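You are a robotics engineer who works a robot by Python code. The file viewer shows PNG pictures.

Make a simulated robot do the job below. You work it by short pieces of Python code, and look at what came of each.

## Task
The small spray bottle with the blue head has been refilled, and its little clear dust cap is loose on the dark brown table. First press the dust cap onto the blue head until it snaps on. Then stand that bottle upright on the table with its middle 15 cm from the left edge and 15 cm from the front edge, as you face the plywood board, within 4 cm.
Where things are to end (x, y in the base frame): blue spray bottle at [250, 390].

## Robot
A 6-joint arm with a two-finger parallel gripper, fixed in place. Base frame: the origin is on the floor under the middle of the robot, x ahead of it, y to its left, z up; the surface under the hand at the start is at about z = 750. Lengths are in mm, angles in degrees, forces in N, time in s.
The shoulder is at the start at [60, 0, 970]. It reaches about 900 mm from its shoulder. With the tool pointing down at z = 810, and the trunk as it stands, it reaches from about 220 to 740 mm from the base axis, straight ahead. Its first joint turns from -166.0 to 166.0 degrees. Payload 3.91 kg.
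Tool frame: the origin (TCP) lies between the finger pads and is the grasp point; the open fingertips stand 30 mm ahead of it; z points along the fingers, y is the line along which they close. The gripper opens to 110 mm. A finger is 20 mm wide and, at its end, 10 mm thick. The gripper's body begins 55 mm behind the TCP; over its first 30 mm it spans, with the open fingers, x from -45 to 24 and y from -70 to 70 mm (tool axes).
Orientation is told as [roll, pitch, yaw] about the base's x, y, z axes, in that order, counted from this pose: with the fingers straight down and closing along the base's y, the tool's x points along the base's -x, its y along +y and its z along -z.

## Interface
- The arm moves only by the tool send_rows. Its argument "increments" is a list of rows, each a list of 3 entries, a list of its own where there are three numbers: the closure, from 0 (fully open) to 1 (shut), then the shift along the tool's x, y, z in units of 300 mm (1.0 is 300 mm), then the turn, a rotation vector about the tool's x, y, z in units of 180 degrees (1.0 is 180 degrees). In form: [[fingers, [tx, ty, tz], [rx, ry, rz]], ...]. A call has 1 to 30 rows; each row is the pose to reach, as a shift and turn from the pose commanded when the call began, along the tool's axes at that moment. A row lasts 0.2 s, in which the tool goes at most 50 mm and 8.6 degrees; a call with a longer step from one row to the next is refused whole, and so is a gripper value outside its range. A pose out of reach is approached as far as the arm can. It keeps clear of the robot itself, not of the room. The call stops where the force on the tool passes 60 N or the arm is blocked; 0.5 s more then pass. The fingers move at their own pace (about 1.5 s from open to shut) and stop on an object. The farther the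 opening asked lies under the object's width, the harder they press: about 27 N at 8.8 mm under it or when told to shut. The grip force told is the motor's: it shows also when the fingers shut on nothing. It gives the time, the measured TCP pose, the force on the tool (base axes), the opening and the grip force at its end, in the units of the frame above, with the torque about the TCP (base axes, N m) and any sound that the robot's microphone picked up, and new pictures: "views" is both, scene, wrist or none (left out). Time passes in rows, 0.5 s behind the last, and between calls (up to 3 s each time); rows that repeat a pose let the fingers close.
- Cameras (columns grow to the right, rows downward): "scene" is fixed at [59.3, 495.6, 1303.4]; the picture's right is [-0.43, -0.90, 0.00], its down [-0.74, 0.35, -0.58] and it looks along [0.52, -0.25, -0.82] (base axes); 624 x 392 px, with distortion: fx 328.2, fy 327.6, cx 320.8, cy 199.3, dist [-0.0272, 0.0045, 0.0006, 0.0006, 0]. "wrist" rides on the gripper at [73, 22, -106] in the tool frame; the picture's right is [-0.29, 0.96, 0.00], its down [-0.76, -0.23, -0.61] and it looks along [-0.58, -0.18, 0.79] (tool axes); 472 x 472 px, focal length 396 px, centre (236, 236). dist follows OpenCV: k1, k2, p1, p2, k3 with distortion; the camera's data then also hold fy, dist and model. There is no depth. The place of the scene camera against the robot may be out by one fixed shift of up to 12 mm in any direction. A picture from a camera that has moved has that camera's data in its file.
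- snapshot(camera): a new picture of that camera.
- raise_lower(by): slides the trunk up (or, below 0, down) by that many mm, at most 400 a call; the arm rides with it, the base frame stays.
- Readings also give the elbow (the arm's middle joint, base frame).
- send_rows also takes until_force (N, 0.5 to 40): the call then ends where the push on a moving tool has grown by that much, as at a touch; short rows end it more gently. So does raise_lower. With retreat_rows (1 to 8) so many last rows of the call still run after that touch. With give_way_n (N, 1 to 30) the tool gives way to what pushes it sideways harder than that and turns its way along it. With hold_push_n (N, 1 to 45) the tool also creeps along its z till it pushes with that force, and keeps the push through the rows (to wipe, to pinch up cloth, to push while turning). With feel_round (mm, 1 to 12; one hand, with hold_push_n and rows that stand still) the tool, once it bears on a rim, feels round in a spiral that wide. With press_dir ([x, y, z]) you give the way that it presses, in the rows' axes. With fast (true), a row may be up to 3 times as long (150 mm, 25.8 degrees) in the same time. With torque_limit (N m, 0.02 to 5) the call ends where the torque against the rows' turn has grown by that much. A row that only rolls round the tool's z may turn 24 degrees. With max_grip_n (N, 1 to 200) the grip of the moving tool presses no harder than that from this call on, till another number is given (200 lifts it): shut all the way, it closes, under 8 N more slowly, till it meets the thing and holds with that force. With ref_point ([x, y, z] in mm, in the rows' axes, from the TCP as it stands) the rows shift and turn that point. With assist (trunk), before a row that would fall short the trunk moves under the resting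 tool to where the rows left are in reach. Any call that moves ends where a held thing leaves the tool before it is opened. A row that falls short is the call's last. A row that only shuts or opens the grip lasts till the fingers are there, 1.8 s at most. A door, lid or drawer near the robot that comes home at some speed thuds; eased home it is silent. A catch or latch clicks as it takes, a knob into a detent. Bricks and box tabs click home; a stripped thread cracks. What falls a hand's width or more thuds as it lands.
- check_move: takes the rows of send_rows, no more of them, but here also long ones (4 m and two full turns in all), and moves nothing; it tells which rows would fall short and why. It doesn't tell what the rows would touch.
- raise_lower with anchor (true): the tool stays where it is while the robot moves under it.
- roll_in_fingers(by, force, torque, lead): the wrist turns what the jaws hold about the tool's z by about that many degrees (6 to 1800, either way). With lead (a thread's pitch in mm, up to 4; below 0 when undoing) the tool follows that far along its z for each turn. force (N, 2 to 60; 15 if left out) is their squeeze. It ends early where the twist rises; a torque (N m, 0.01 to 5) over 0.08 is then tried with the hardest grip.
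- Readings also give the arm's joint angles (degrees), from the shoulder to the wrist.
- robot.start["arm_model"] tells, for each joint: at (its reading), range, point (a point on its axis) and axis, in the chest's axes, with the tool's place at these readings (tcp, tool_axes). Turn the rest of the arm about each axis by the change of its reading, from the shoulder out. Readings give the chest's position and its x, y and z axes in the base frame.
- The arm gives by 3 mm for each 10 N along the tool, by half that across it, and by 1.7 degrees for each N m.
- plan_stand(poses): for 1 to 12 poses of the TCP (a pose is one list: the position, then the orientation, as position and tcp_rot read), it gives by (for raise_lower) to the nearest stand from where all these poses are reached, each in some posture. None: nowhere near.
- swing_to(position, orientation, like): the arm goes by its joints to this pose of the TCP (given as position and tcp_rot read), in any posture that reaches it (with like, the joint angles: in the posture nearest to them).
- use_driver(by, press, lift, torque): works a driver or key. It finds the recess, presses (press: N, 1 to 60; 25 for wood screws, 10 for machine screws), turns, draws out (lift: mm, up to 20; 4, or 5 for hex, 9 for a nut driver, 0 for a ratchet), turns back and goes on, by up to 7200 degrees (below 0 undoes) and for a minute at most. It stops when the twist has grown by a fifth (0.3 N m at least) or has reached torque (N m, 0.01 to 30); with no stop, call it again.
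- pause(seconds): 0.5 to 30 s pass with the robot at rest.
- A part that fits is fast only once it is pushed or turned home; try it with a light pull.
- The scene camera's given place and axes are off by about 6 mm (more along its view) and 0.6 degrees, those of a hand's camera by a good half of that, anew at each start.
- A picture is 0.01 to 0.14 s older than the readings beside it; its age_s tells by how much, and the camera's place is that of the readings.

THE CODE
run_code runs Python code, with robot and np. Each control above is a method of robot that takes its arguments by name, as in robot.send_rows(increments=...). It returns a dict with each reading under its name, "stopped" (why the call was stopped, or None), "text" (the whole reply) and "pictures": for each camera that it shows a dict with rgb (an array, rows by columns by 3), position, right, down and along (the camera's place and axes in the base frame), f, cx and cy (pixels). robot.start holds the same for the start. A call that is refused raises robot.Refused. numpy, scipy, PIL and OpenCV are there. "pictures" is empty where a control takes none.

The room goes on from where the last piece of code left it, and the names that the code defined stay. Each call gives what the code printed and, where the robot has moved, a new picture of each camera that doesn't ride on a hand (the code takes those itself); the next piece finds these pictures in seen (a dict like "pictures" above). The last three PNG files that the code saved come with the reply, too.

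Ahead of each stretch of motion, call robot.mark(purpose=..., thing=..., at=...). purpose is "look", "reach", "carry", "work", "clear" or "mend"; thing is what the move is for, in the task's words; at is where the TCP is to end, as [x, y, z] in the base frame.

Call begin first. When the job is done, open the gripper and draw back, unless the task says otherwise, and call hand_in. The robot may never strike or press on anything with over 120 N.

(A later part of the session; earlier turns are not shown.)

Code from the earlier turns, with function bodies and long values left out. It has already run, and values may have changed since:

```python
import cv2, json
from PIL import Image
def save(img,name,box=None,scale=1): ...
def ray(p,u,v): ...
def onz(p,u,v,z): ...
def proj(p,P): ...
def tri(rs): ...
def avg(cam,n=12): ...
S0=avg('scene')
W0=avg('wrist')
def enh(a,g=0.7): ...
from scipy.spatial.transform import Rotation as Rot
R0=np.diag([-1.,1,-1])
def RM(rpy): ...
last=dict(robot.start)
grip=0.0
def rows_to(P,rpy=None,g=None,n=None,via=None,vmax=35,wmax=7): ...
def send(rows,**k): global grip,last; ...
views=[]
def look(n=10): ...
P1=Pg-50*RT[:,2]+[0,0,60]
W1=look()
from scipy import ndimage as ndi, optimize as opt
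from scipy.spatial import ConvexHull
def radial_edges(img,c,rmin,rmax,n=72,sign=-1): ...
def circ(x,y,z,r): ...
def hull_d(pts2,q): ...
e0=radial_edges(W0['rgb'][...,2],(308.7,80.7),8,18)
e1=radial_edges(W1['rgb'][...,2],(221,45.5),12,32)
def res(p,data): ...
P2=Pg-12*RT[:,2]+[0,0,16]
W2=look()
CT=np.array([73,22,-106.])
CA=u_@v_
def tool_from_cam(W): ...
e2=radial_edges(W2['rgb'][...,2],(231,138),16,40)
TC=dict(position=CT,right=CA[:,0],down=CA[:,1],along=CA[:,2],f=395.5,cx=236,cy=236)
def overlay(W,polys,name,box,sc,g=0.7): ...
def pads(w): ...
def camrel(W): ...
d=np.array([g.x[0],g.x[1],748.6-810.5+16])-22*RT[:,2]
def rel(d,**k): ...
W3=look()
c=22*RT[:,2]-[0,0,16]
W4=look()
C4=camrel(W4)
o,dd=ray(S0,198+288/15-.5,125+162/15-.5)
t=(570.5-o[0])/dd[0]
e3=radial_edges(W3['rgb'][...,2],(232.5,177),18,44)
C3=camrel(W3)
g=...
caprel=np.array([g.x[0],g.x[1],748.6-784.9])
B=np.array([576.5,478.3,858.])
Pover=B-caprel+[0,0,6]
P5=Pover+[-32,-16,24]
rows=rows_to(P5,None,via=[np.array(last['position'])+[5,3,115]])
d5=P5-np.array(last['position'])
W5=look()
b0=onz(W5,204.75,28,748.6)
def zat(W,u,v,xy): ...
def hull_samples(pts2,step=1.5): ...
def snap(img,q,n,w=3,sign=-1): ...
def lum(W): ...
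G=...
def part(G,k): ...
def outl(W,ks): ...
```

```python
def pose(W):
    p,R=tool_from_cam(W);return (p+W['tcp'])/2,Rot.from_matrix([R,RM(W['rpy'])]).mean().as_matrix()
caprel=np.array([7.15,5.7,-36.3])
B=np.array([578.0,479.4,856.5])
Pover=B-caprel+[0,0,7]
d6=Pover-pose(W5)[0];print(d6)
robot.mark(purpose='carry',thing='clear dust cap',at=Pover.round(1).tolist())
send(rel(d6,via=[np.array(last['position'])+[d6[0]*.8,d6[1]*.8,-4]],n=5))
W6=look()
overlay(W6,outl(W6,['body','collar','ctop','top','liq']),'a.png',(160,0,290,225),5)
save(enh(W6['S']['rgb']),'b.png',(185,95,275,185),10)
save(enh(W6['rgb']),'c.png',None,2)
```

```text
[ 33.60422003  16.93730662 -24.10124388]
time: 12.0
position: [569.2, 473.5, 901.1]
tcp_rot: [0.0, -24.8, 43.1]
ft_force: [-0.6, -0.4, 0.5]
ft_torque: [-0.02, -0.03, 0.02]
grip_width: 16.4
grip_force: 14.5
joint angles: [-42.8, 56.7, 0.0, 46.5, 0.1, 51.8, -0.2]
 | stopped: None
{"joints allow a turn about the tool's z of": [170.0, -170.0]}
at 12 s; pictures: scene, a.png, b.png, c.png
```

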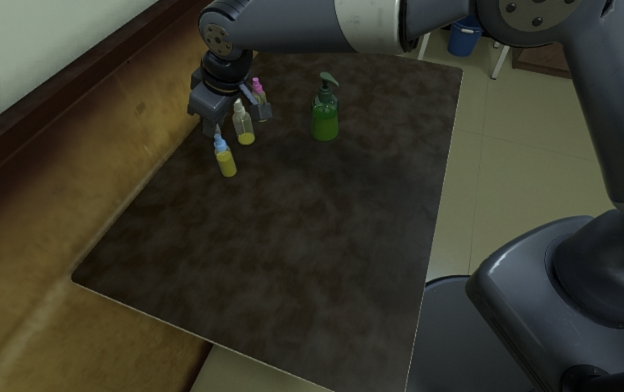

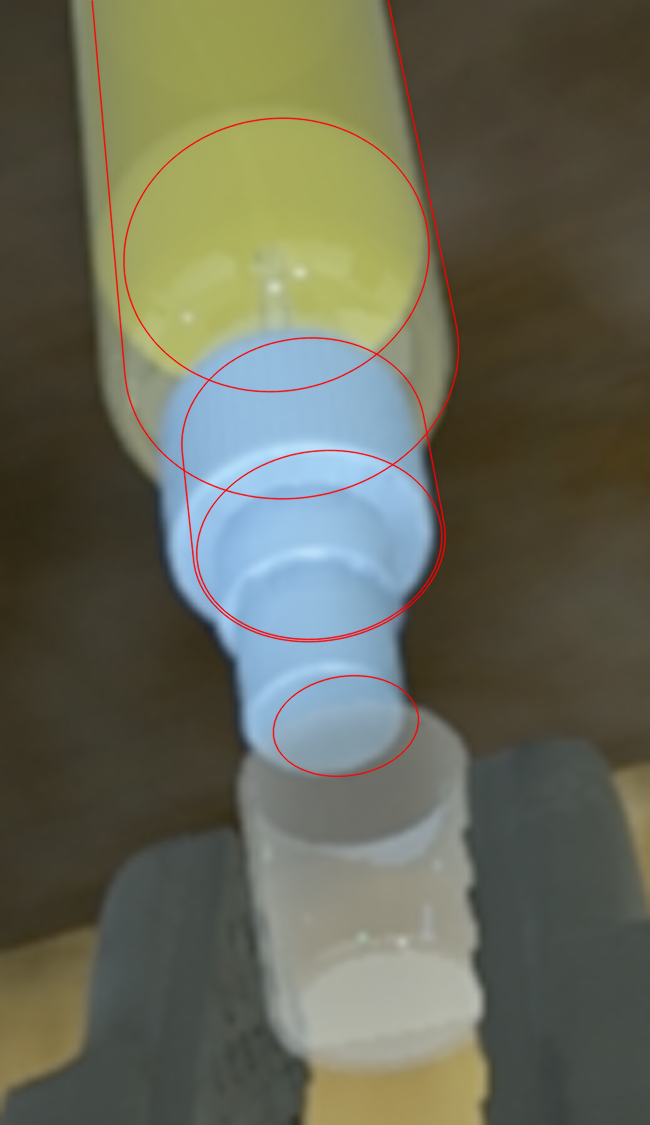

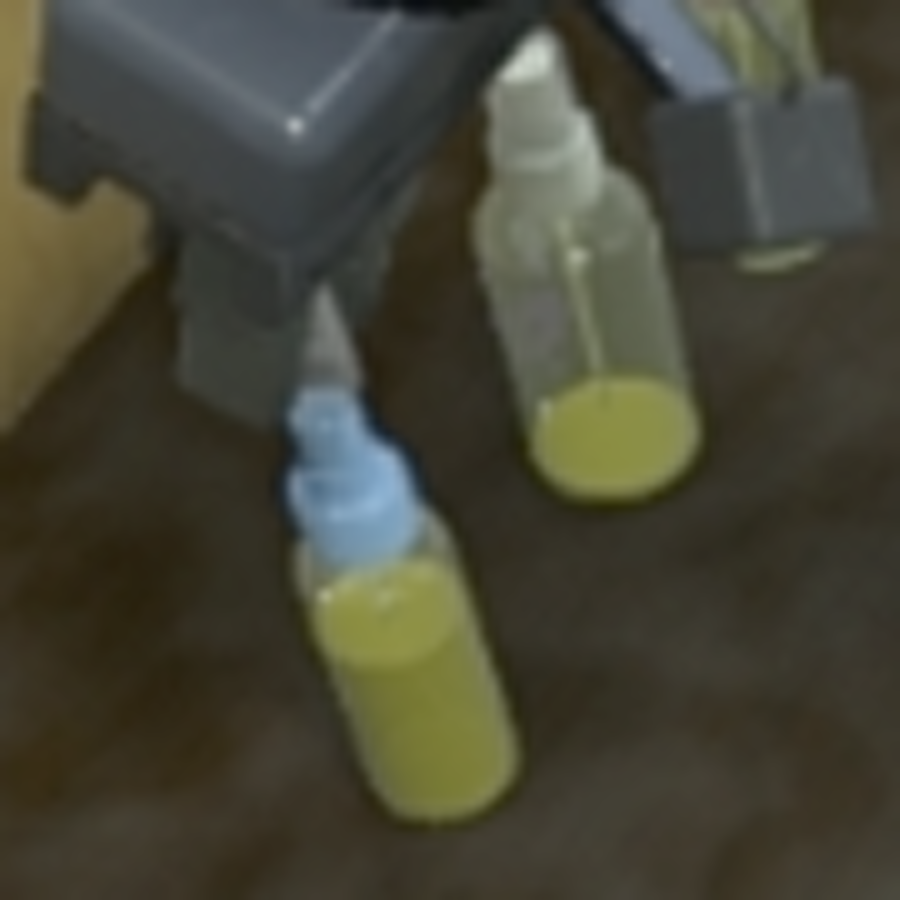

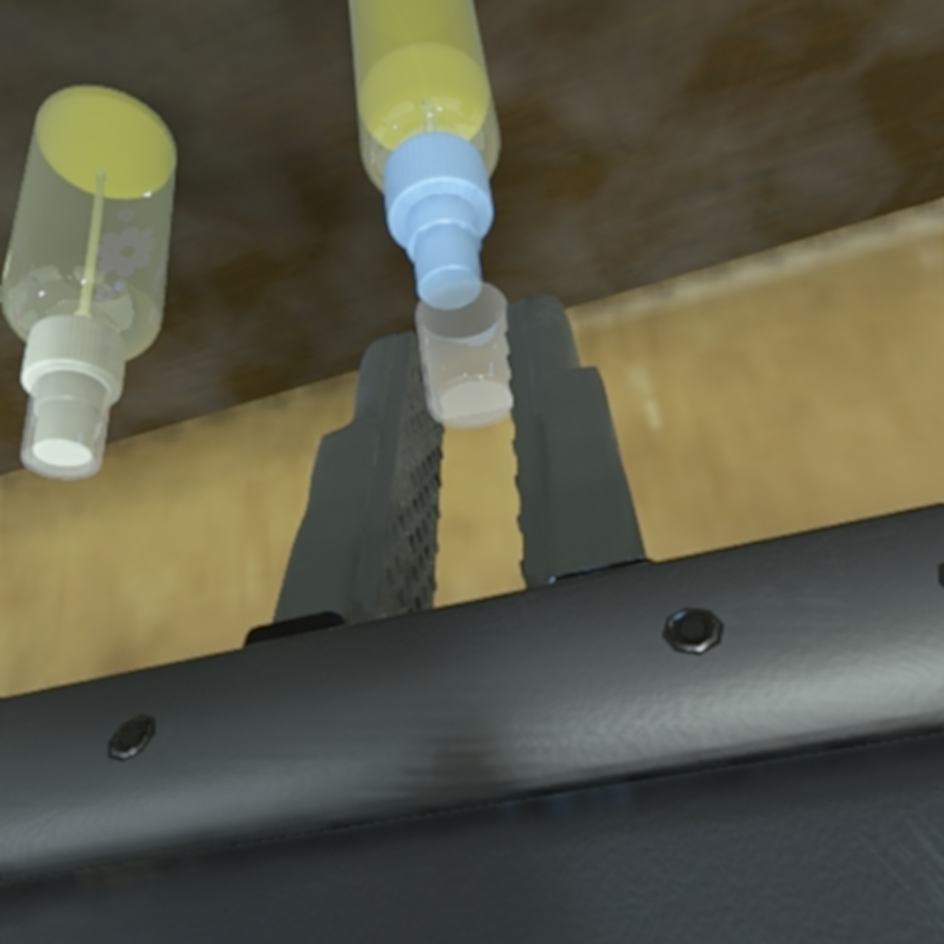

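```python
G.update(rb=16.2,rc=11.6,rt=6.5,rl=15.5,bx=578,by=479.4)
def shifted(W,du,dv):
    V=dict(W);V['cx']=W['cx']+du;V['cy']=W['cy']+dv;return V
def get(W,V,k,keep,img=None,w=2.5,sign=-1):
    q,n=hull_samples(proj(V,part(G,k)));m=keep(q,n)&(q[:,1]>3)
    return snap(lum(W) if img is None else img,q[m],n[m],w,sign)
E=[(0,'cap',e0),(1,'cap',e1),(2,'cap',e2),(3,'cap',e3)]
V=shifted(W0,-.5,0)
E+=[(0,'body',get(W0,V,'body',lambda q,n:(n[:,0]<-.1)&(q[:,1]<250)&(q[:,0]<404)))]
E+=[(1,'body',get(W1,W1,'body',lambda q,n:q[:,1]<266)),(1,'collar',get(W1,W1,'collar',lambda q,n:(n[:,1]<.5),w=2)),
    (1,'liq',get(W1,W1,'liq',lambda q,n:abs(n[:,1])>.6,w=1.5))]
E+=[(2,'body',get(W2,W2,'body',lambda q,n:q[:,1]<297))]
E+=[(5,'body',get(W5,W5,'body',lambda q,n:q[:,1]<92)),(5,'collar',get(W5,W5,'collar',lambda q,n:(q[:,1]>119)&(n[:,1]<.6))),
    (5,'collar',get(W5,W5,'collar',lambda q,n:(n[:,1]<-.9),sign=1,w=1.5)),
    (5,'top',get(W5,W5,'top',lambda q,n:n[:,0]>-.8,w=1.5)),
    (5,'liq',get(W5,W5,'liq',lambda q,n:(n[:,1]<-.5)|((n[:,1]>.35)&(n[:,1]<.75)),w=1.5))]
V=shifted(W6,-3.3,-1.3)
E+=[(6,'body',get(W6,V,'body',lambda q,n:q[:,1]<62)),(6,'collar',get(W6,V,'collar',lambda q,n:(q[:,1]>98)&(n[:,1]<.6))),
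    (6,'top',get(W6,shifted(W6,-4.2,-1.5),'top',lambda q,n:n[:,1]>-.1,w=1.5)),
    (6,'collar',get(W6,V,'collar',lambda q,n:(n[:,1]<-.6),img=W6['rgb'][...,2],w=2)),
    (6,'liq',get(W6,V,'liq',lambda q,n:(n[:,1]<-.5)|((n[:,1]>.35)&(n[:,1]<.7)),w=2))]
def showE(i,name,box,sc):
    W=views[i];a=enh(W['rgb']).astype(np.uint8)[box[1]:box[3],box[0]:box[2]]
    a=np.ascontiguousarray(cv2.resize(a,None,fx=sc,fy=sc,interpolation=cv2.INTER_CUBIC))
    for j,k,e in E:
        if j==i:
            for q in e: cv2.circle(a,tuple(int(x) for x in np.round((q-np.array(box[:2])+.5)*sc-.5)),1,(255,0,0),-1)
    Image.fromarray(a).save(name)
showE(5,'a.png',(160,0,270,175),6);showE(6,'b.png',(160,0,270,175),6);showE(1,'c.png',(170,195,270,315),8)
VI=[0,1,2,3,5,6]
PR={i:pose(views[i]) for i in range(len(views))}
PR[3]=((PR[3][0]+PR[4][0])/2,Rot.from_matrix([PR[3][1],PR[4][1]]).mean().as_matrix())
INC=[(0,1,P1-W0['tcp']),(1,2,P2-W1['tcp']),(2,3,d),(3,5,d5),(5,6,d6)]
for a,b,x in INC: print(a,b,(PR[b][0]-PR[a][0]-x).round(2))
GK=list(G.keys())
def unpack(x):
    g=dict(zip(GK,x[:len(GK)]));m=x[len(GK):len(GK)+6];o=len(GK)+6;cams={}
    ca=Rot.from_rotvec(m[3:],degrees=True).as_matrix()@CA;ct=CT+m[:3]
    for i in VI:
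        dp=x[o:o+3];dr=x[o+3:o+6];o+=6
        p=PR[i][0]+dp;R=Rot.from_rotvec(dr,degrees=True).as_matrix()@PR[i][1];A=R@ca
        cams[i]=dict(position=p+R@ct,right=A[:,0],down=A[:,1],along=A[:,2],f=395.5,cx=235.5,cy=235.5,p=p,R=R,dp=dp,dr=dr)
    return g,m,cams
TM=[]
def fun(x):
    g,m,cams=unpack(x);r=[m[:3]/2,m[3:]/.3]
    for i in VI: r+=[cams[i]['dp']/.7,cams[i]['dr']/.08]
    for a,b,v in INC: r.append((cams[b]['p']-cams[a]['p']-v)/(.4+.004*np.linalg.norm(v)))
    for i,k,e in E:
        dd=hull_d(proj(cams[i],part(g,k)),e);dd=dd/np.sqrt(np.sqrt(1+(dd/.5)**2))
        r.append(dd/.3/np.sqrt(max(1,len(e)/15)))
    for a,b,qa,qb in TM:
        ca=cams[a];dv=ca['along']+np.outer((qa[:,0]-235.5)/395.5,ca['right'])+np.outer((qa[:,1]-235.5)/395.5,ca['down'])
        X=ca['position']+dv*((g['z0']-ca['position'][2])/dv[:,2])[:,None]
        dd=(proj(cams[b],X)-qb).ravel();dd=dd/np.sqrt(np.sqrt(1+(dd/.5)**2));r.append(dd/.6/np.sqrt(max(1,len(qa)/20)))
    return np.concatenate(r)
def solve():
    global sol,g_,m_,cams
    x0=np.r_[[G[k] for k in GK],np.zeros(6+6*len(VI))]
    sol=opt.least_squares(fun,x0,x_scale=1.0,max_nfev=25);g_,m_,cams=unpack(sol.x)
    print({k:round(float(v),2) for k,v in g_.items()},m_.round(2),sol.cost)
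    for i in VI: print(i,cams[i]['p'].round(2),cams[i]['dp'].round(2),cams[i]['dr'].round(2))
def offs(x,j):
    g,m,cams=unpack(x);ct=cams[3]['R'].T@(np.array([g['cx'],g['cy'],g['z0']])-cams[3]['p'])
    rim=cams[j]['p']+cams[j]['R']@ct
    return np.array([g['bx'],g['by'],g['zt']])-rim
def report(j):
    J=np.array([(offs(sol.x+1e-3*e,j)-offs(sol.x,j))/1e-3 for e in np.eye(len(sol.x))]).T
    Cv=J@np.linalg.inv(sol.jac.T@sol.jac)@J.T
    print('offset rim->head top',offs(sol.x,j).round(2),'sd',np.sqrt(np.diag(Cv)).round(2))
solve();report(6)
for i,k,e in E: dd=hull_d(proj(cams[i],part(g_,k)),e);print(i,k,len(e),dd.mean().round(2),dd.std().round(2))
```

```text
0 1 [-0.39 -0.5   1.4 ]
1 2 [-0.06 -1.57 -0.69]
2 3 [-0.45  1.18  0.32]
3 5 [ 1.18  0.15 -0.46]
5 6 [-1.74 -0.84  1.3 ]
{'bx': 577.39, 'by': 478.53, 'z0': 750.03, 'rb': 15.95, 'rc': 11.37, 'zc0': 823.85, 'zc1': 837.31, 'rt': 6.36, 'zt': 857.36, 'cx': 402.63, 'cy': 403.69, 'ch': 21.14, 'cr0': 9.04, 'cr1': 8.55, 'rl': 15.48, 'zl': 799.4} [ 0.26  0.64 -0.36  0.17  0.08 -0.08] 88.05793714394052
0 [ 356.72  350.38 1019.24] [ 0.13 -0.19  0.6 ] [-0.01  0.01  0.05]
1 [380.24 382.95 891.59] [ 0.5   0.13 -0.3 ] [ 0.03 -0.   -0.04]
2 [392.18 393.78 810.11] [-0.19  0.44 -0.4 ] [ 0.   -0.08  0.01]
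3 [397.73 399.25 784.25] [ 0.24  0.27 -0.61] [ 0.01 -0.    0.  ]
5 [536.82 455.91 924.41] [-0.43 -0.85  0.5 ] [-0.    0.02 -0.02]
6 [568.87 473.06 901.31] [-0.24  0.2   0.21] [-0.03  0.08  0.  ]
offset rim->head top [ 3.66  1.02 -9.72] sd [0.43 0.28 0.42]
0 cap 72 -0.19 0.17
1 cap 72 -0.1 0.22
2 cap 72 0.04 0.2
3 cap 72 0.13 0.2
0 body 43 0.02 0.1
1 body 98 0.02 0.16
1 collar 41 -0.26 0.37
1 liq 44 0.07 0.22
2 body 46 0.01 0.12
5 body 137 -0.08 0.13
5 collar 22 0.02 0.16
5 collar 15 0.09 0.13
5 top 39 0.0 0.21
5 liq 52 0.18 0.65
6 body 80 0.06 0.14
6 collar 25 0.01 0.15
6 top 30 0.04 0.33
6 collar 33 0.0 0.34
6 liq 60 -0.02 0.48
at 12 s; pictures: a.png, b.png, c.png
```

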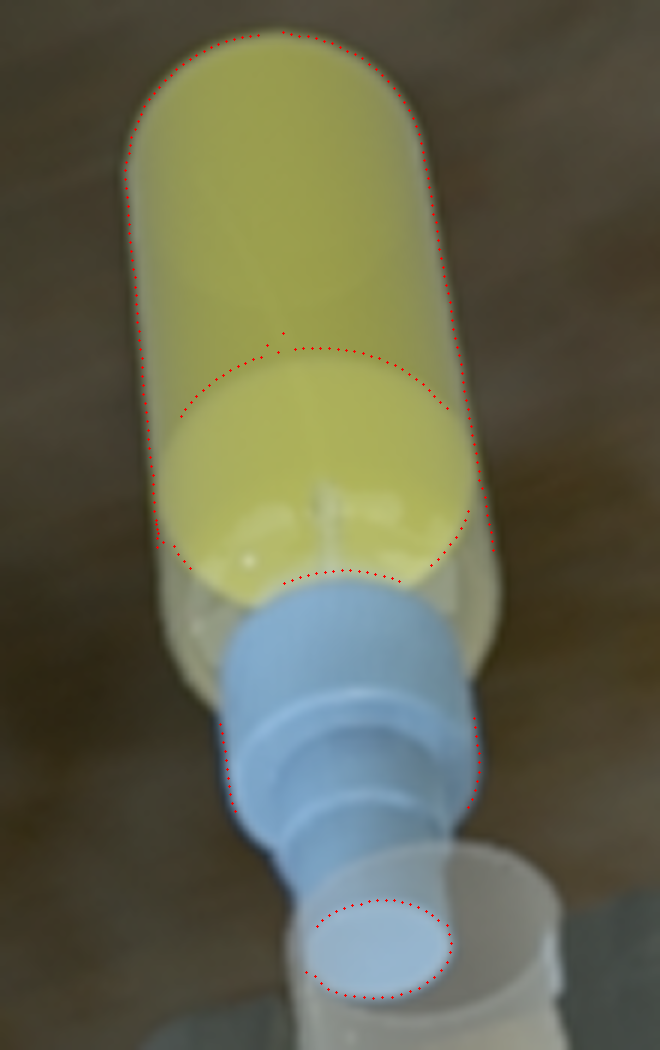

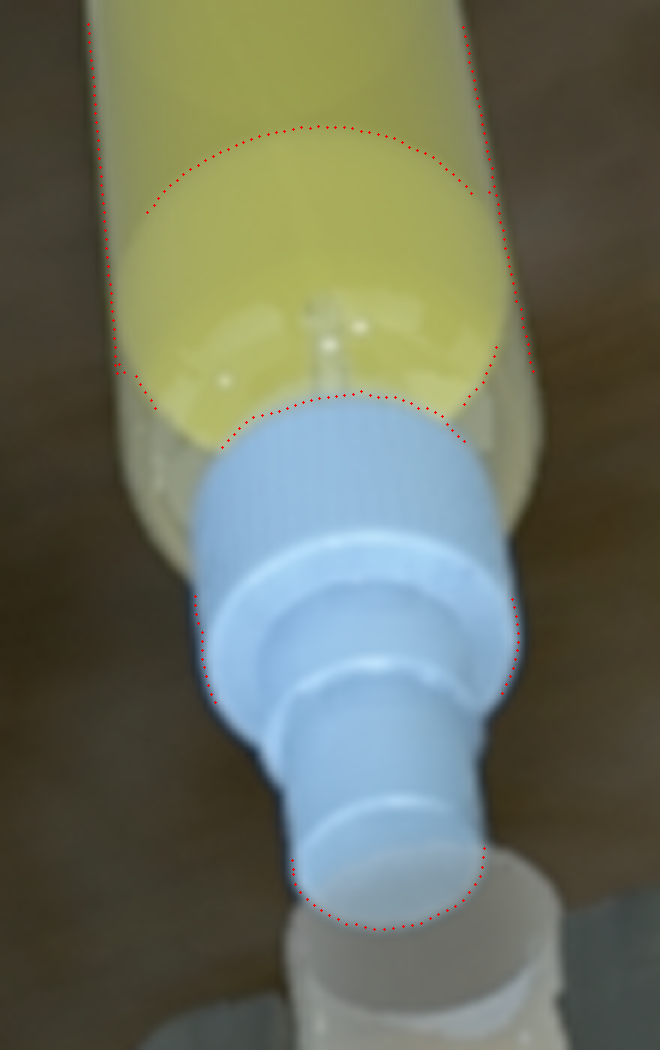

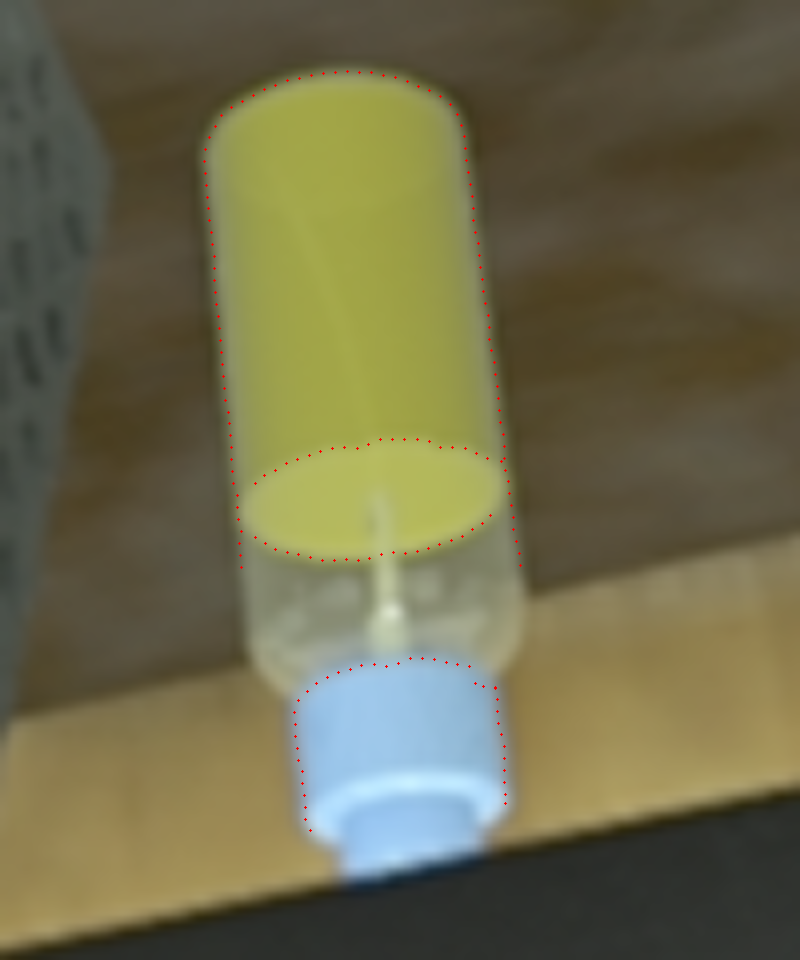

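```python
def tmask(i):
    W=views[i];m=np.full((472,472),255,np.uint8);c_=cams[i]
    cv2.fillPoly(m,[np.array([[0,343],[472,246],[472,472],[0,472]])],0)
    w=W['gw']
    for s in(1,-1):
        P=np.array([[x,s*y,z] for x in(-13,13) for y,z in((w/2-1,32),(w/2+14,32),(w/2+30,-50),(w/2-1,-50))])
        cv2.fillConvexPoly(m,cv2.convexHull(proj(TC,P).astype(np.int32)),0)
    objs=[(g_['bx'],g_['by'],19,112),(657,413,27,130),(719,351,26,130),(603,230,42,170)]
    if i<=3: objs.append((g_['cx'],g_['cy'],11,24))
    else: cv2.rectangle(m,(200,135),(265,220),0,-1)
    for x,y,r,h in objs:
        P=np.r_[circ(x,y,750,r),circ(x,y,750+h,r)]
        if ((P-c_['position'])@c_['along']).min()<20: continue
        cv2.fillConvexPoly(m,cv2.convexHull(proj(c_,P).astype(np.int32)),0)
    return m
xs=np.arange(280,800.);ys=np.arange(150,760.);XX,YY=np.meshgrid(xs,ys)
def ortho(i):
    P=np.stack([XX.ravel(),YY.ravel(),np.full(XX.size,g_['z0'])],1);q=proj(cams[i],P).astype(np.float32)
    ok=((P-cams[i]['position'])@cams[i]['along']>30).reshape(XX.shape)&(XX+YY<1235)
    u=q[:,0].reshape(XX.shape);v=q[:,1].reshape(XX.shape)
    im=cv2.remap(np.log(lum(views[i])+5).astype(np.float32),u,v,cv2.INTER_LINEAR)
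    m=(cv2.remap(tmask(i),u,v,cv2.INTER_LINEAR)==255)&ok;mf=m.astype(np.float32)
    gf=lambda s:ndi.gaussian_filter(im*mf,s)/(ndi.gaussian_filter(mf,s)+1e-6)
    return ((gf(1.2)-gf(6))*mf).astype(np.float32),m
def matches(pairs):
    O={i:ortho(i) for i in set(sum(pairs,()))};out=[]
    for a,b in pairs:
        qa=[];qb=[];sh=[];h=14;s=4
        for y in range(20,len(ys)-20,16):
            for x in range(20,len(xs)-20,16):
                if not(O[a][1][y-h:y+h+1,x-h:x+h+1].all() and O[b][1][y-h-s:y+h+s+1,x-h-s:x+h+s+1].all()): continue
                r=cv2.matchTemplate(O[b][0][y-h-s:y+h+s+1,x-h-s:x+h+s+1],O[a][0][y-h:y+h+1,x-h:x+h+1],cv2.TM_CCOEFF_NORMED)
                j,k=np.unravel_index(r.argmax(),r.shape)
                if r.max()<.85 or min(j,k)==0 or max(j,k)==2*s: continue
                gx=(r[j,k+1]-r[j,k-1])/2;gy=(r[j+1,k]-r[j-1,k])/2
                hxy=(r[j+1,k+1]+r[j-1,k-1]-r[j+1,k-1]-r[j-1,k+1])/4
                H=np.array([[r[j,k+1]+r[j,k-1]-2*r[j,k],hxy],[hxy,r[j+1,k]+r[j-1,k]-2*r[j,k]]])
                dx,dy=np.array([k-s,j-s])-np.linalg.solve(H,[gx,gy])
                qa.append(proj(cams[a],[xs[x],ys[y],g_['z0']])[0]);qb.append(proj(cams[b],[xs[x]+dx,ys[y]+dy,g_['z0']])[0]);sh.append([dx,dy])
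        if len(qa)>2: out.append((a,b,np.array(qa),np.array(qb)));print(a,b,len(qa),np.mean(sh,0).round(2),np.std(sh,0).round(2))
    return out
TM=matches([(0,1),(0,2),(1,2),(2,3),(1,3),(0,3),(0,5),(1,5),(5,6),(1,6)])
G['eb']=0.;GK=list(G.keys())
def fun(x):
    g,m,cams=unpack(x);r=[m[:3]/2,m[3:]/.3,[g['eb']/.5]]
    for i in VI: r+=[cams[i]['dp']/.7,cams[i]['dr']/.08]
    for a,b,v in INC: r.append((cams[b]['p']-cams[a]['p']-v)/1.0)
    for i,k,e in E:
        dd=hull_d(proj(cams[i],part(g,k)),e)-g['eb'];dd=dd/np.sqrt(np.sqrt(1+(dd/.5)**2))
        r.append(dd/(.6 if k=='liq' else .3)/np.sqrt(max(1,len(e)/10)))
    for a,b,qa,qb in TM:
        ca=cams[a];dv=ca['along']+np.outer((qa[:,0]-235.5)/395.5,ca['right'])+np.outer((qa[:,1]-235.5)/395.5,ca['down'])
        X=ca['position']+dv*((g['z0']-ca['position'][2])/dv[:,2])[:,None]
        dd=(proj(cams[b],X)-qb).ravel();dd=dd/np.sqrt(np.sqrt(1+(dd/.5)**2));r.append(dd/.4/np.sqrt(max(1,len(qa)/30)))
    return np.concatenate(r)
solve();report(6)
for i,k,e in E: dd=hull_d(proj(cams[i],part(g_,k)),e);print(i,k,len(e),dd.mean().round(2),dd.std().round(2))
ct=cams[3]['R'].T@(np.array([g_['cx'],g_['cy'],g_['z0']])-cams[3]['p']);print('rim in tool',ct)
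sh=cams[3]['R']@np.array([0,.4,0])
capo=[proj(cams[3],circ(g_['cx'],g_['cy'],g_['z0'],g_['cr0'])+sh),proj(cams[3],circ(g_['cx'],g_['cy'],g_['z0']+g_['ch'],g_['cr1'])+sh)]
overlay(W4,capo,'a.png',(190,125,280,225),9);overlay(W6,capo,'b.png',(190,125,280,225),9)
```

```text
0 1 63 [-0.21 -0.12] [0.27 0.26]
0 2 12 [-0.18 -0.04] [0.46 0.24]
1 2 16 [-0.15 -0.06] [0.16 0.22]
2 3 9 [-0.59  0.24] [0.28 0.16]
1 3 7 [-0.83  0.33] [0.35 0.22]
0 3 8 [-0.64  0.28] [0.59 0.21]
1 5 9 [0.84 0.95] [0.2  0.11]
5 6 16 [-0.67 -0.16] [0.15 0.16]
1 6 6 [0.26 0.87] [0.17 0.08]
{'bx': 577.34, 'by': 479.08, 'z0': 750.51, 'rb': 16.01, 'rc': 11.43, 'zc0': 824.44, 'zc1': 837.9, 'rt': 6.44, 'zt': 857.86, 'cx': 402.79, 'cy': 404.21, 'ch': 21.28, 'cr0': 9.12, 'cr1': 8.66, 'rl': 15.54, 'zl': 800.23, 'eb': -0.19} [-0.18  1.03 -0.53  0.21  0.05 -0.14] 95.09522249871245
0 [ 356.69  350.5  1018.87] [ 0.1  -0.07  0.24] [-0.    0.03  0.08]
1 [380.21 382.75 891.66] [ 0.47 -0.06 -0.23] [ 0.1  -0.01 -0.02]
2 [392.13 393.69 810.36] [-0.24  0.35 -0.14] [ 0.01 -0.04  0.02]
3 [397.42 398.97 784.79] [-0.07 -0.   -0.07] [-0.04 -0.06 -0.01]
5 [536.97 456.03 924.38] [-0.27 -0.73  0.48] [-0.05  0.11  0.01]
6 [569.12 473.38 900.83] [ 0.01  0.52 -0.27] [-0.   -0.   -0.07]
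offset rim->head top [ 2.88  0.42 -8.69] sd [0.33 0.2  0.32]
0 cap 72 -0.34 0.17
1 cap 72 -0.3 0.24
2 cap 72 -0.19 0.22
3 cap 72 -0.03 0.22
0 body 43 -0.08 0.11
1 body 98 -0.14 0.16
1 collar 41 -0.42 0.41
1 liq 44 0.06 0.22
2 body 46 -0.22 0.14
5 body 137 -0.22 0.15
5 collar 22 -0.12 0.15
5 collar 15 0.02 0.14
5 top 39 -0.13 0.24
5 liq 52 0.2 0.7
6 body 80 -0.25 0.18
6 collar 25 -0.26 0.17
6 top 30 -0.23 0.31
6 collar 33 -0.33 0.34
6 liq 60 -0.32 0.48
rim in tool [ 7.54757627  0.23612255 34.26777493]
at 12 s; pictures: a.png, b.png
```

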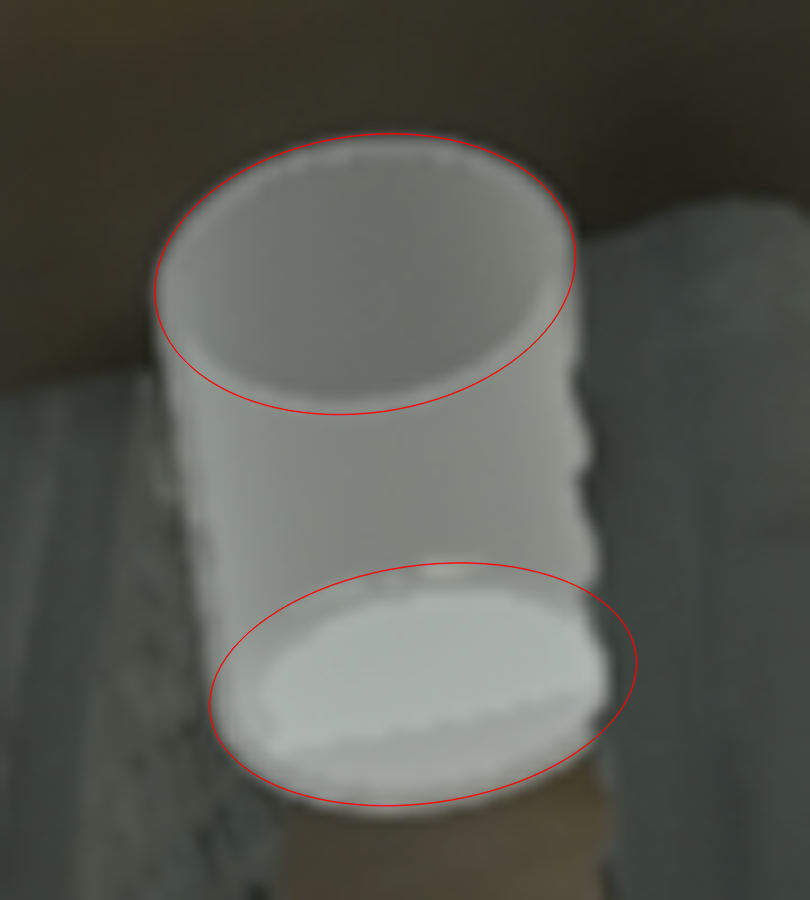

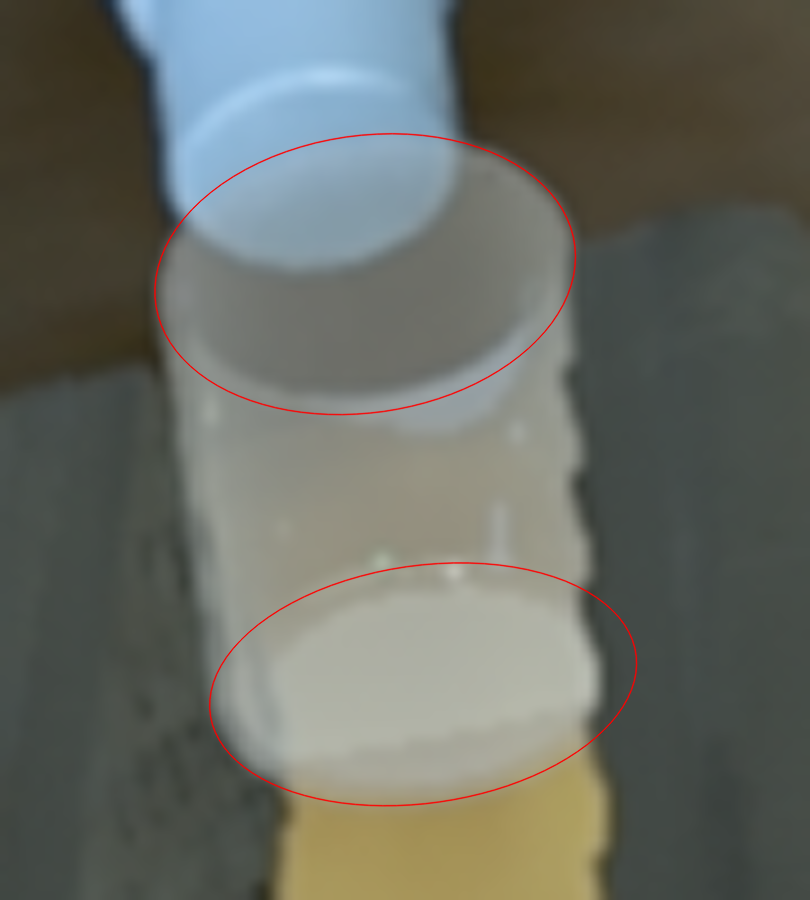

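```python
def st_(W,box=(195,130,270,222),sc=8,lo=None,hi=None):
    a=lum(W)[box[1]:box[3],box[0]:box[2]];a=np.log(a+5)
    a=cv2.resize(a,None,fx=sc,fy=sc,interpolation=cv2.INTER_CUBIC)
    g=ndi.gaussian_gradient_magnitude(a,2.5);return np.clip(g/0.012,0,1)**.7*255
W6b=avg('wrist',40);W6['rgb']=(W6['rgb']+4*W6b['rgb'])/5
A=[st_(W) for W in (W4,W5,W6)]
Image.fromarray(np.hstack(A).astype(np.uint8)).save('a.png')
Image.fromarray(np.dstack([st_(W4,sc=11),st_(W6,sc=11),st_(W6,sc=11)]).astype(np.uint8)).save('b.png')
Image.fromarray(np.hstack([cv2.resize(enh(W['rgb'])[130:222,195:270],None,fx=8,fy=8,interpolation=cv2.INTER_CUBIC) for W in (W4,W5,W6)]).clip(0,255).astype(np.uint8)).save('c.png')
```

```text
at 12 s; pictures: a.png, b.png, c.png
```

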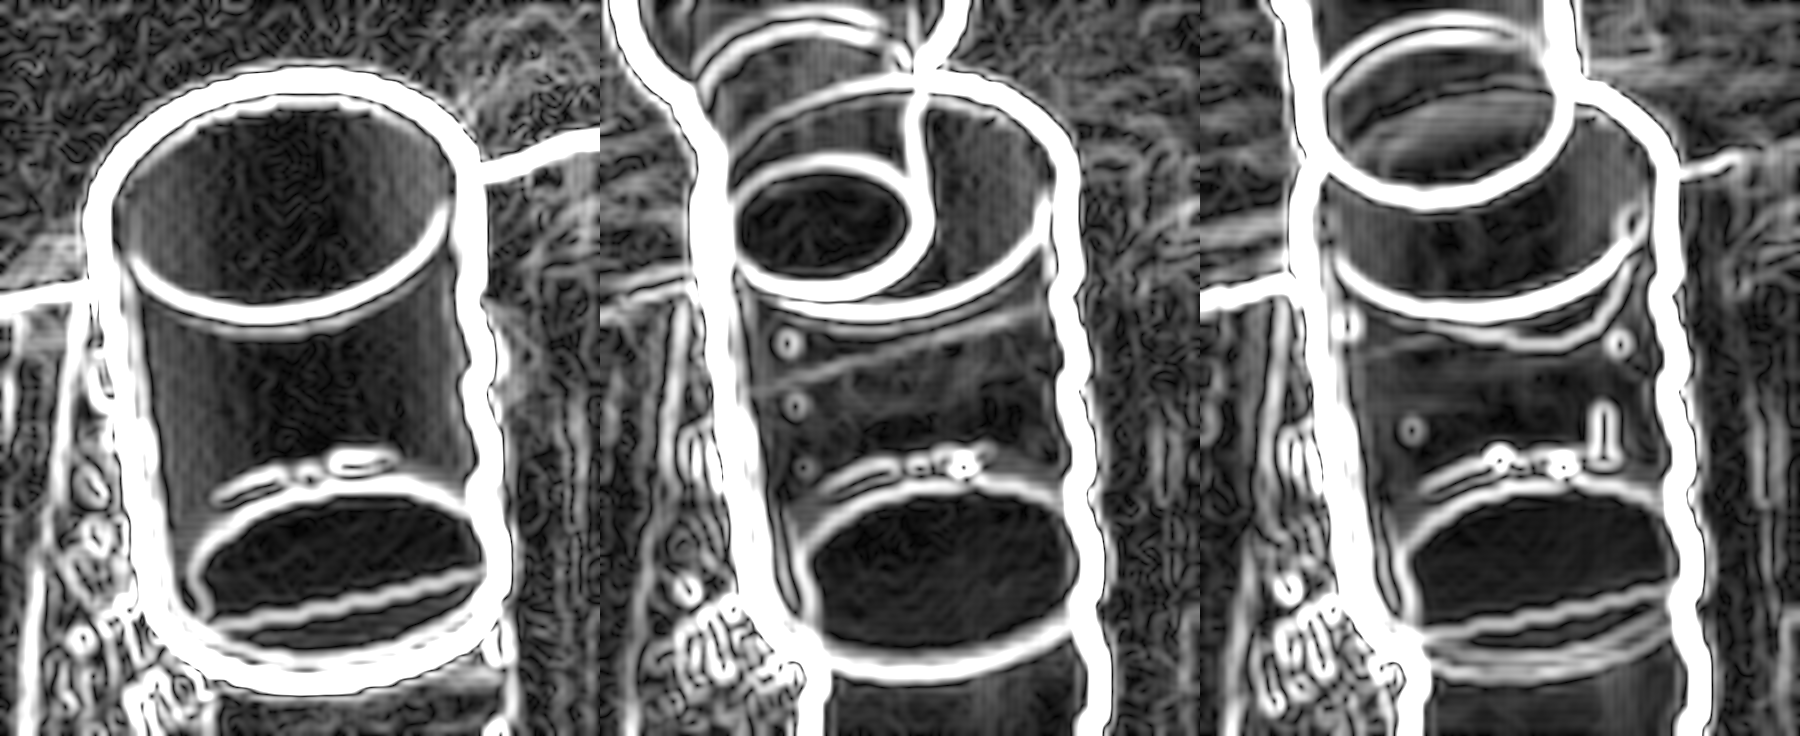

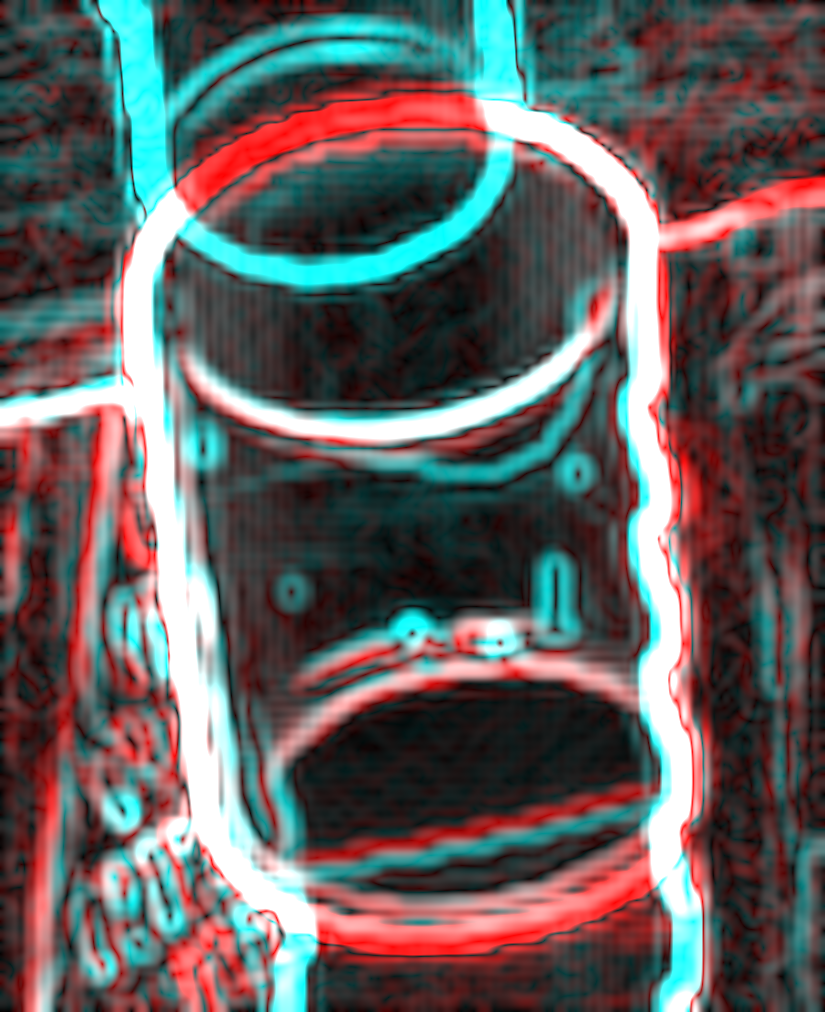

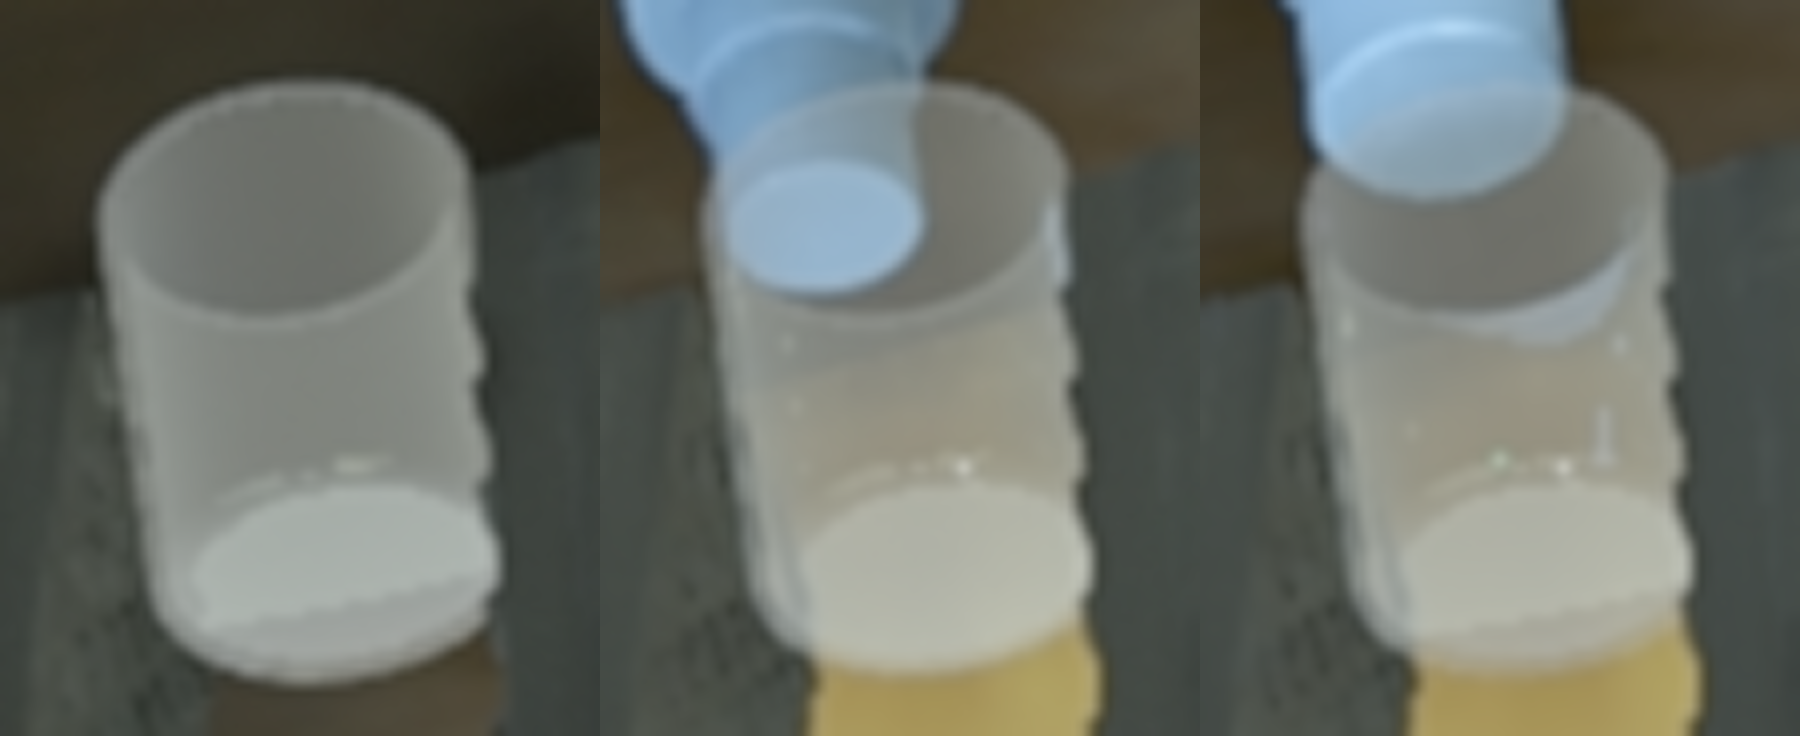

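```python
def rows_pts(pts,g=None):
    Ra=RM(last['tcp_rot'])
    return [[grip if g is None else g,(Ra.T@np.array(p,float)/300).tolist(),[0,0,0]] for p in pts]
d7=np.array([3.1,0.2,-16.])
robot.mark(purpose='carry',thing='clear dust cap',at=(cams[6]['p']+d7).round(1).tolist())
send(rows_pts([[1.3,.1,-1.5],[2.6,.2,-3.5],[3.1,.2,-5.5],[3.1,.2,-7.5],[3.1,.2,-9],[3.1,.2,-10.5],[3.1,.2,-12],[3.1,.2,-14],d7]),until_force=2.5)
W7=look(20)
save(enh(W7['rgb']),'a.png',(175,70,285,225),7)
save(enh(W7['S']['rgb']),'b.png',(185,95,275,185),10)
```

```text
time: 14.1
position: [574.3, 474.3, 884.9]
tcp_rot: [0.0, -24.8, 43.1]
ft_force: [0.4, 0.2, 0.0]
ft_torque: [0.02, -0.02, 0.0]
grip_width: 16.4
grip_force: 14.4
joint angles: [-42.6, 58.2, 0.0, 46.6, 0.2, 50.3, -0.4]
 | stopped: None
{"joints allow a turn about the tool's z of": [170.0, -170.0]}
at 14 s; pictures: scene, a.png, b.png
```

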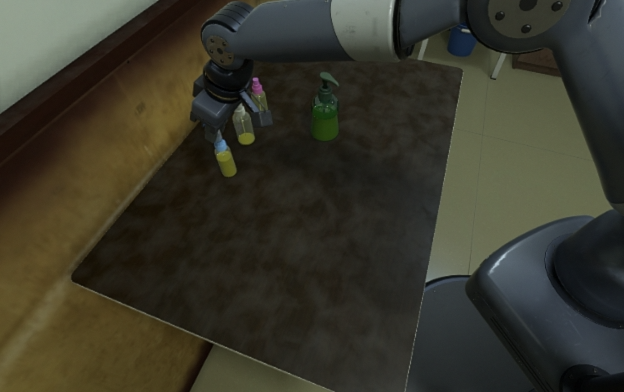

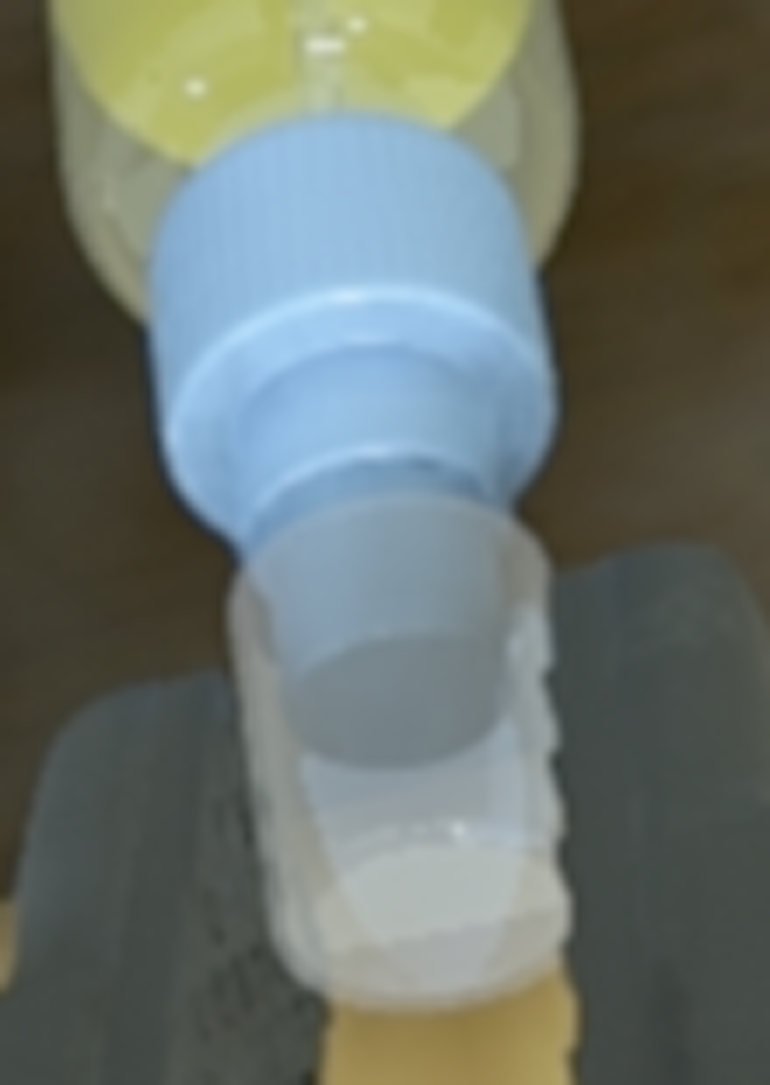

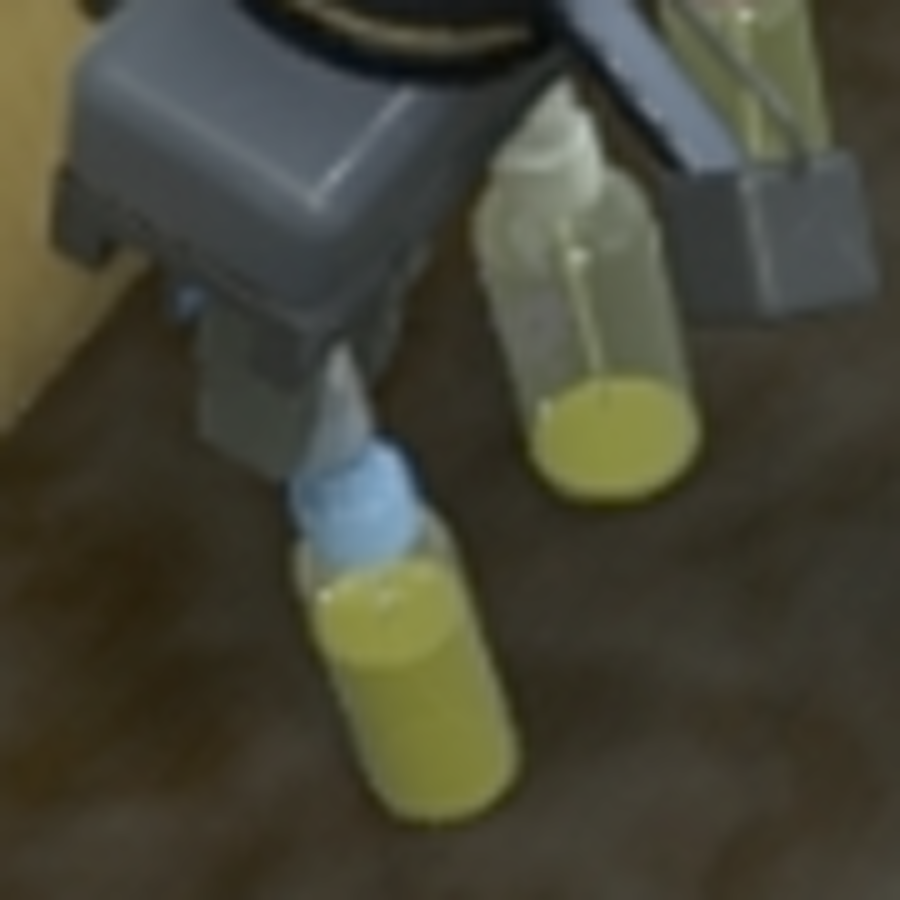

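```python
G.update({k:float(v) for k,v in g_.items()})
V=dict(cams[6]);V['position']=cams[6]['position']+d7
for it in range(2):
    E7=[(7,'body',get(W7,V,'body',lambda q,n:q[:,1]<80)),(7,'collar',get(W7,V,'collar',lambda q,n:(q[:,1]>119)&(n[:,1]<.6))),
    (7,'top',get(W7,V,'top',lambda q,n:n[:,1]>.6,w=2,sign=1)),(7,'top',get(W7,V,'top',lambda q,n:n[:,1]<-.8,w=2,sign=1)),
    (7,'collar',get(W7,V,'collar',lambda q,n:(n[:,1]<-.6),img=W7['rgb'][...,2],w=2)),
    (7,'liq',get(W7,V,'liq',lambda q,n:(n[:,1]<-.5)|((n[:,1]>.35)&(n[:,1]<.7)),w=2))]
    E=[e for e in E if e[0]!=7]+E7
    if 7 not in VI: VI.append(7);PR[7]=pose(W7);INC.append((6,7,d7))
    if it: TM=TM+matches([(5,7),(6,7),(1,7)])
    solve();report(7);V=cams[7]
for i,k,e in E7: dd=hull_d(proj(cams[i],part(g_,k)),e);print(i,k,len(e),dd.mean().round(2),dd.std().round(2))
overlay(W7,capo+[proj(V,circ(g_['bx'],g_['by'],z,r)) for z,r in((g_['zt'],g_['rt']),(g_['zc1'],g_['rc']),(g_['zc1'],7.8),(g_['zc1']+7.5,7.8))],'a.png',(175,70,285,225),7)
```

```text
{'bx': 578.03, 'by': 479.33, 'z0': 750.12, 'rb': 16.07, 'rc': 11.49, 'zc0': 824.2, 'zc1': 837.39, 'rt': 6.24, 'zt': 857.55, 'cx': 403.08, 'cy': 404.23, 'ch': 21.32, 'cr0': 9.15, 'cr1': 8.68, 'rl': 15.59, 'zl': 799.79, 'eb': -0.21} [ 0.04  0.87 -0.49  0.19 -0.   -0.15] 130.28287204837358
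0 [ 356.71  350.48 1018.93] [ 0.12 -0.09  0.29] [0.   0.02 0.08]
1 [380.29 382.78 891.57] [ 0.55 -0.03 -0.32] [ 0.08 -0.01 -0.02]
2 [392.25 393.75 810.19] [-0.12  0.41 -0.31] [-0.01 -0.03  0.02]
3 [397.55 399.04 784.6 ] [ 0.05  0.07 -0.26] [-0.04 -0.05 -0.01]
5 [537.4  456.26 924.44] [ 0.15 -0.5   0.54] [-0.07  0.12 -0.  ]
6 [569.64 473.62 900.57] [ 0.53  0.76 -0.53] [ 0.03 -0.03 -0.06]
7 [572.27 473.67 885.33] [-1.28 -0.61  0.59] [ 0.04 -0.01  0.  ]
offset rim->head top [0.25 0.38 6.69] sd [0.33 0.2  0.3 ]
5 7 17 [-0.31  0.06] [0.14 0.25]
6 7 16 [-0.26  0.1 ] [0.09 0.14]
1 7 7 [-0.23  0.14] [0.2  0.14]
{'bx': 577.9, 'by': 479.23, 'z0': 750.33, 'rb': 16.0, 'rc': 11.43, 'zc0': 824.4, 'zc1': 837.54, 'rt': 6.18, 'zt': 857.66, 'cx': 403.04, 'cy': 404.17, 'ch': 21.29, 'cr0': 9.11, 'cr1': 8.64, 'rl': 15.51, 'zl': 800.05, 'eb': -0.15} [ 0.    0.85 -0.49  0.2  -0.01 -0.15] 142.13620807385058
0 [ 356.69  350.48 1018.91] [ 0.1  -0.09  0.28] [0.   0.03 0.08]
1 [380.26 382.75 891.63] [ 0.52 -0.06 -0.26] [ 0.08 -0.01 -0.02]
2 [392.24 393.73 810.29] [-0.14  0.39 -0.22] [-0.01 -0.03  0.02]
3 [397.54 399.02 784.71] [ 0.04  0.05 -0.15] [-0.05 -0.05 -0.01]
5 [537.27 456.18 924.55] [ 0.03 -0.58  0.65] [-0.07  0.14 -0.  ]
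6 [569.6  473.58 900.55] [ 0.49  0.71 -0.55] [ 0.04 -0.02 -0.04]
7 [572.51 473.86 884.97] [-1.04 -0.42  0.24] [ 0.04 -0.04 -0.03]
offset rim->head top [-0.12  0.13  7.06] sd [0.3  0.19 0.28]
7 body 104 -0.14 0.15
7 collar 28 -0.14 0.13
7 top 23 -0.48 0.13
7 top 18 -0.06 0.86
7 collar 36 -0.36 0.48
7 liq 65 -0.09 0.61
at 14 s; pictures: a.png
```

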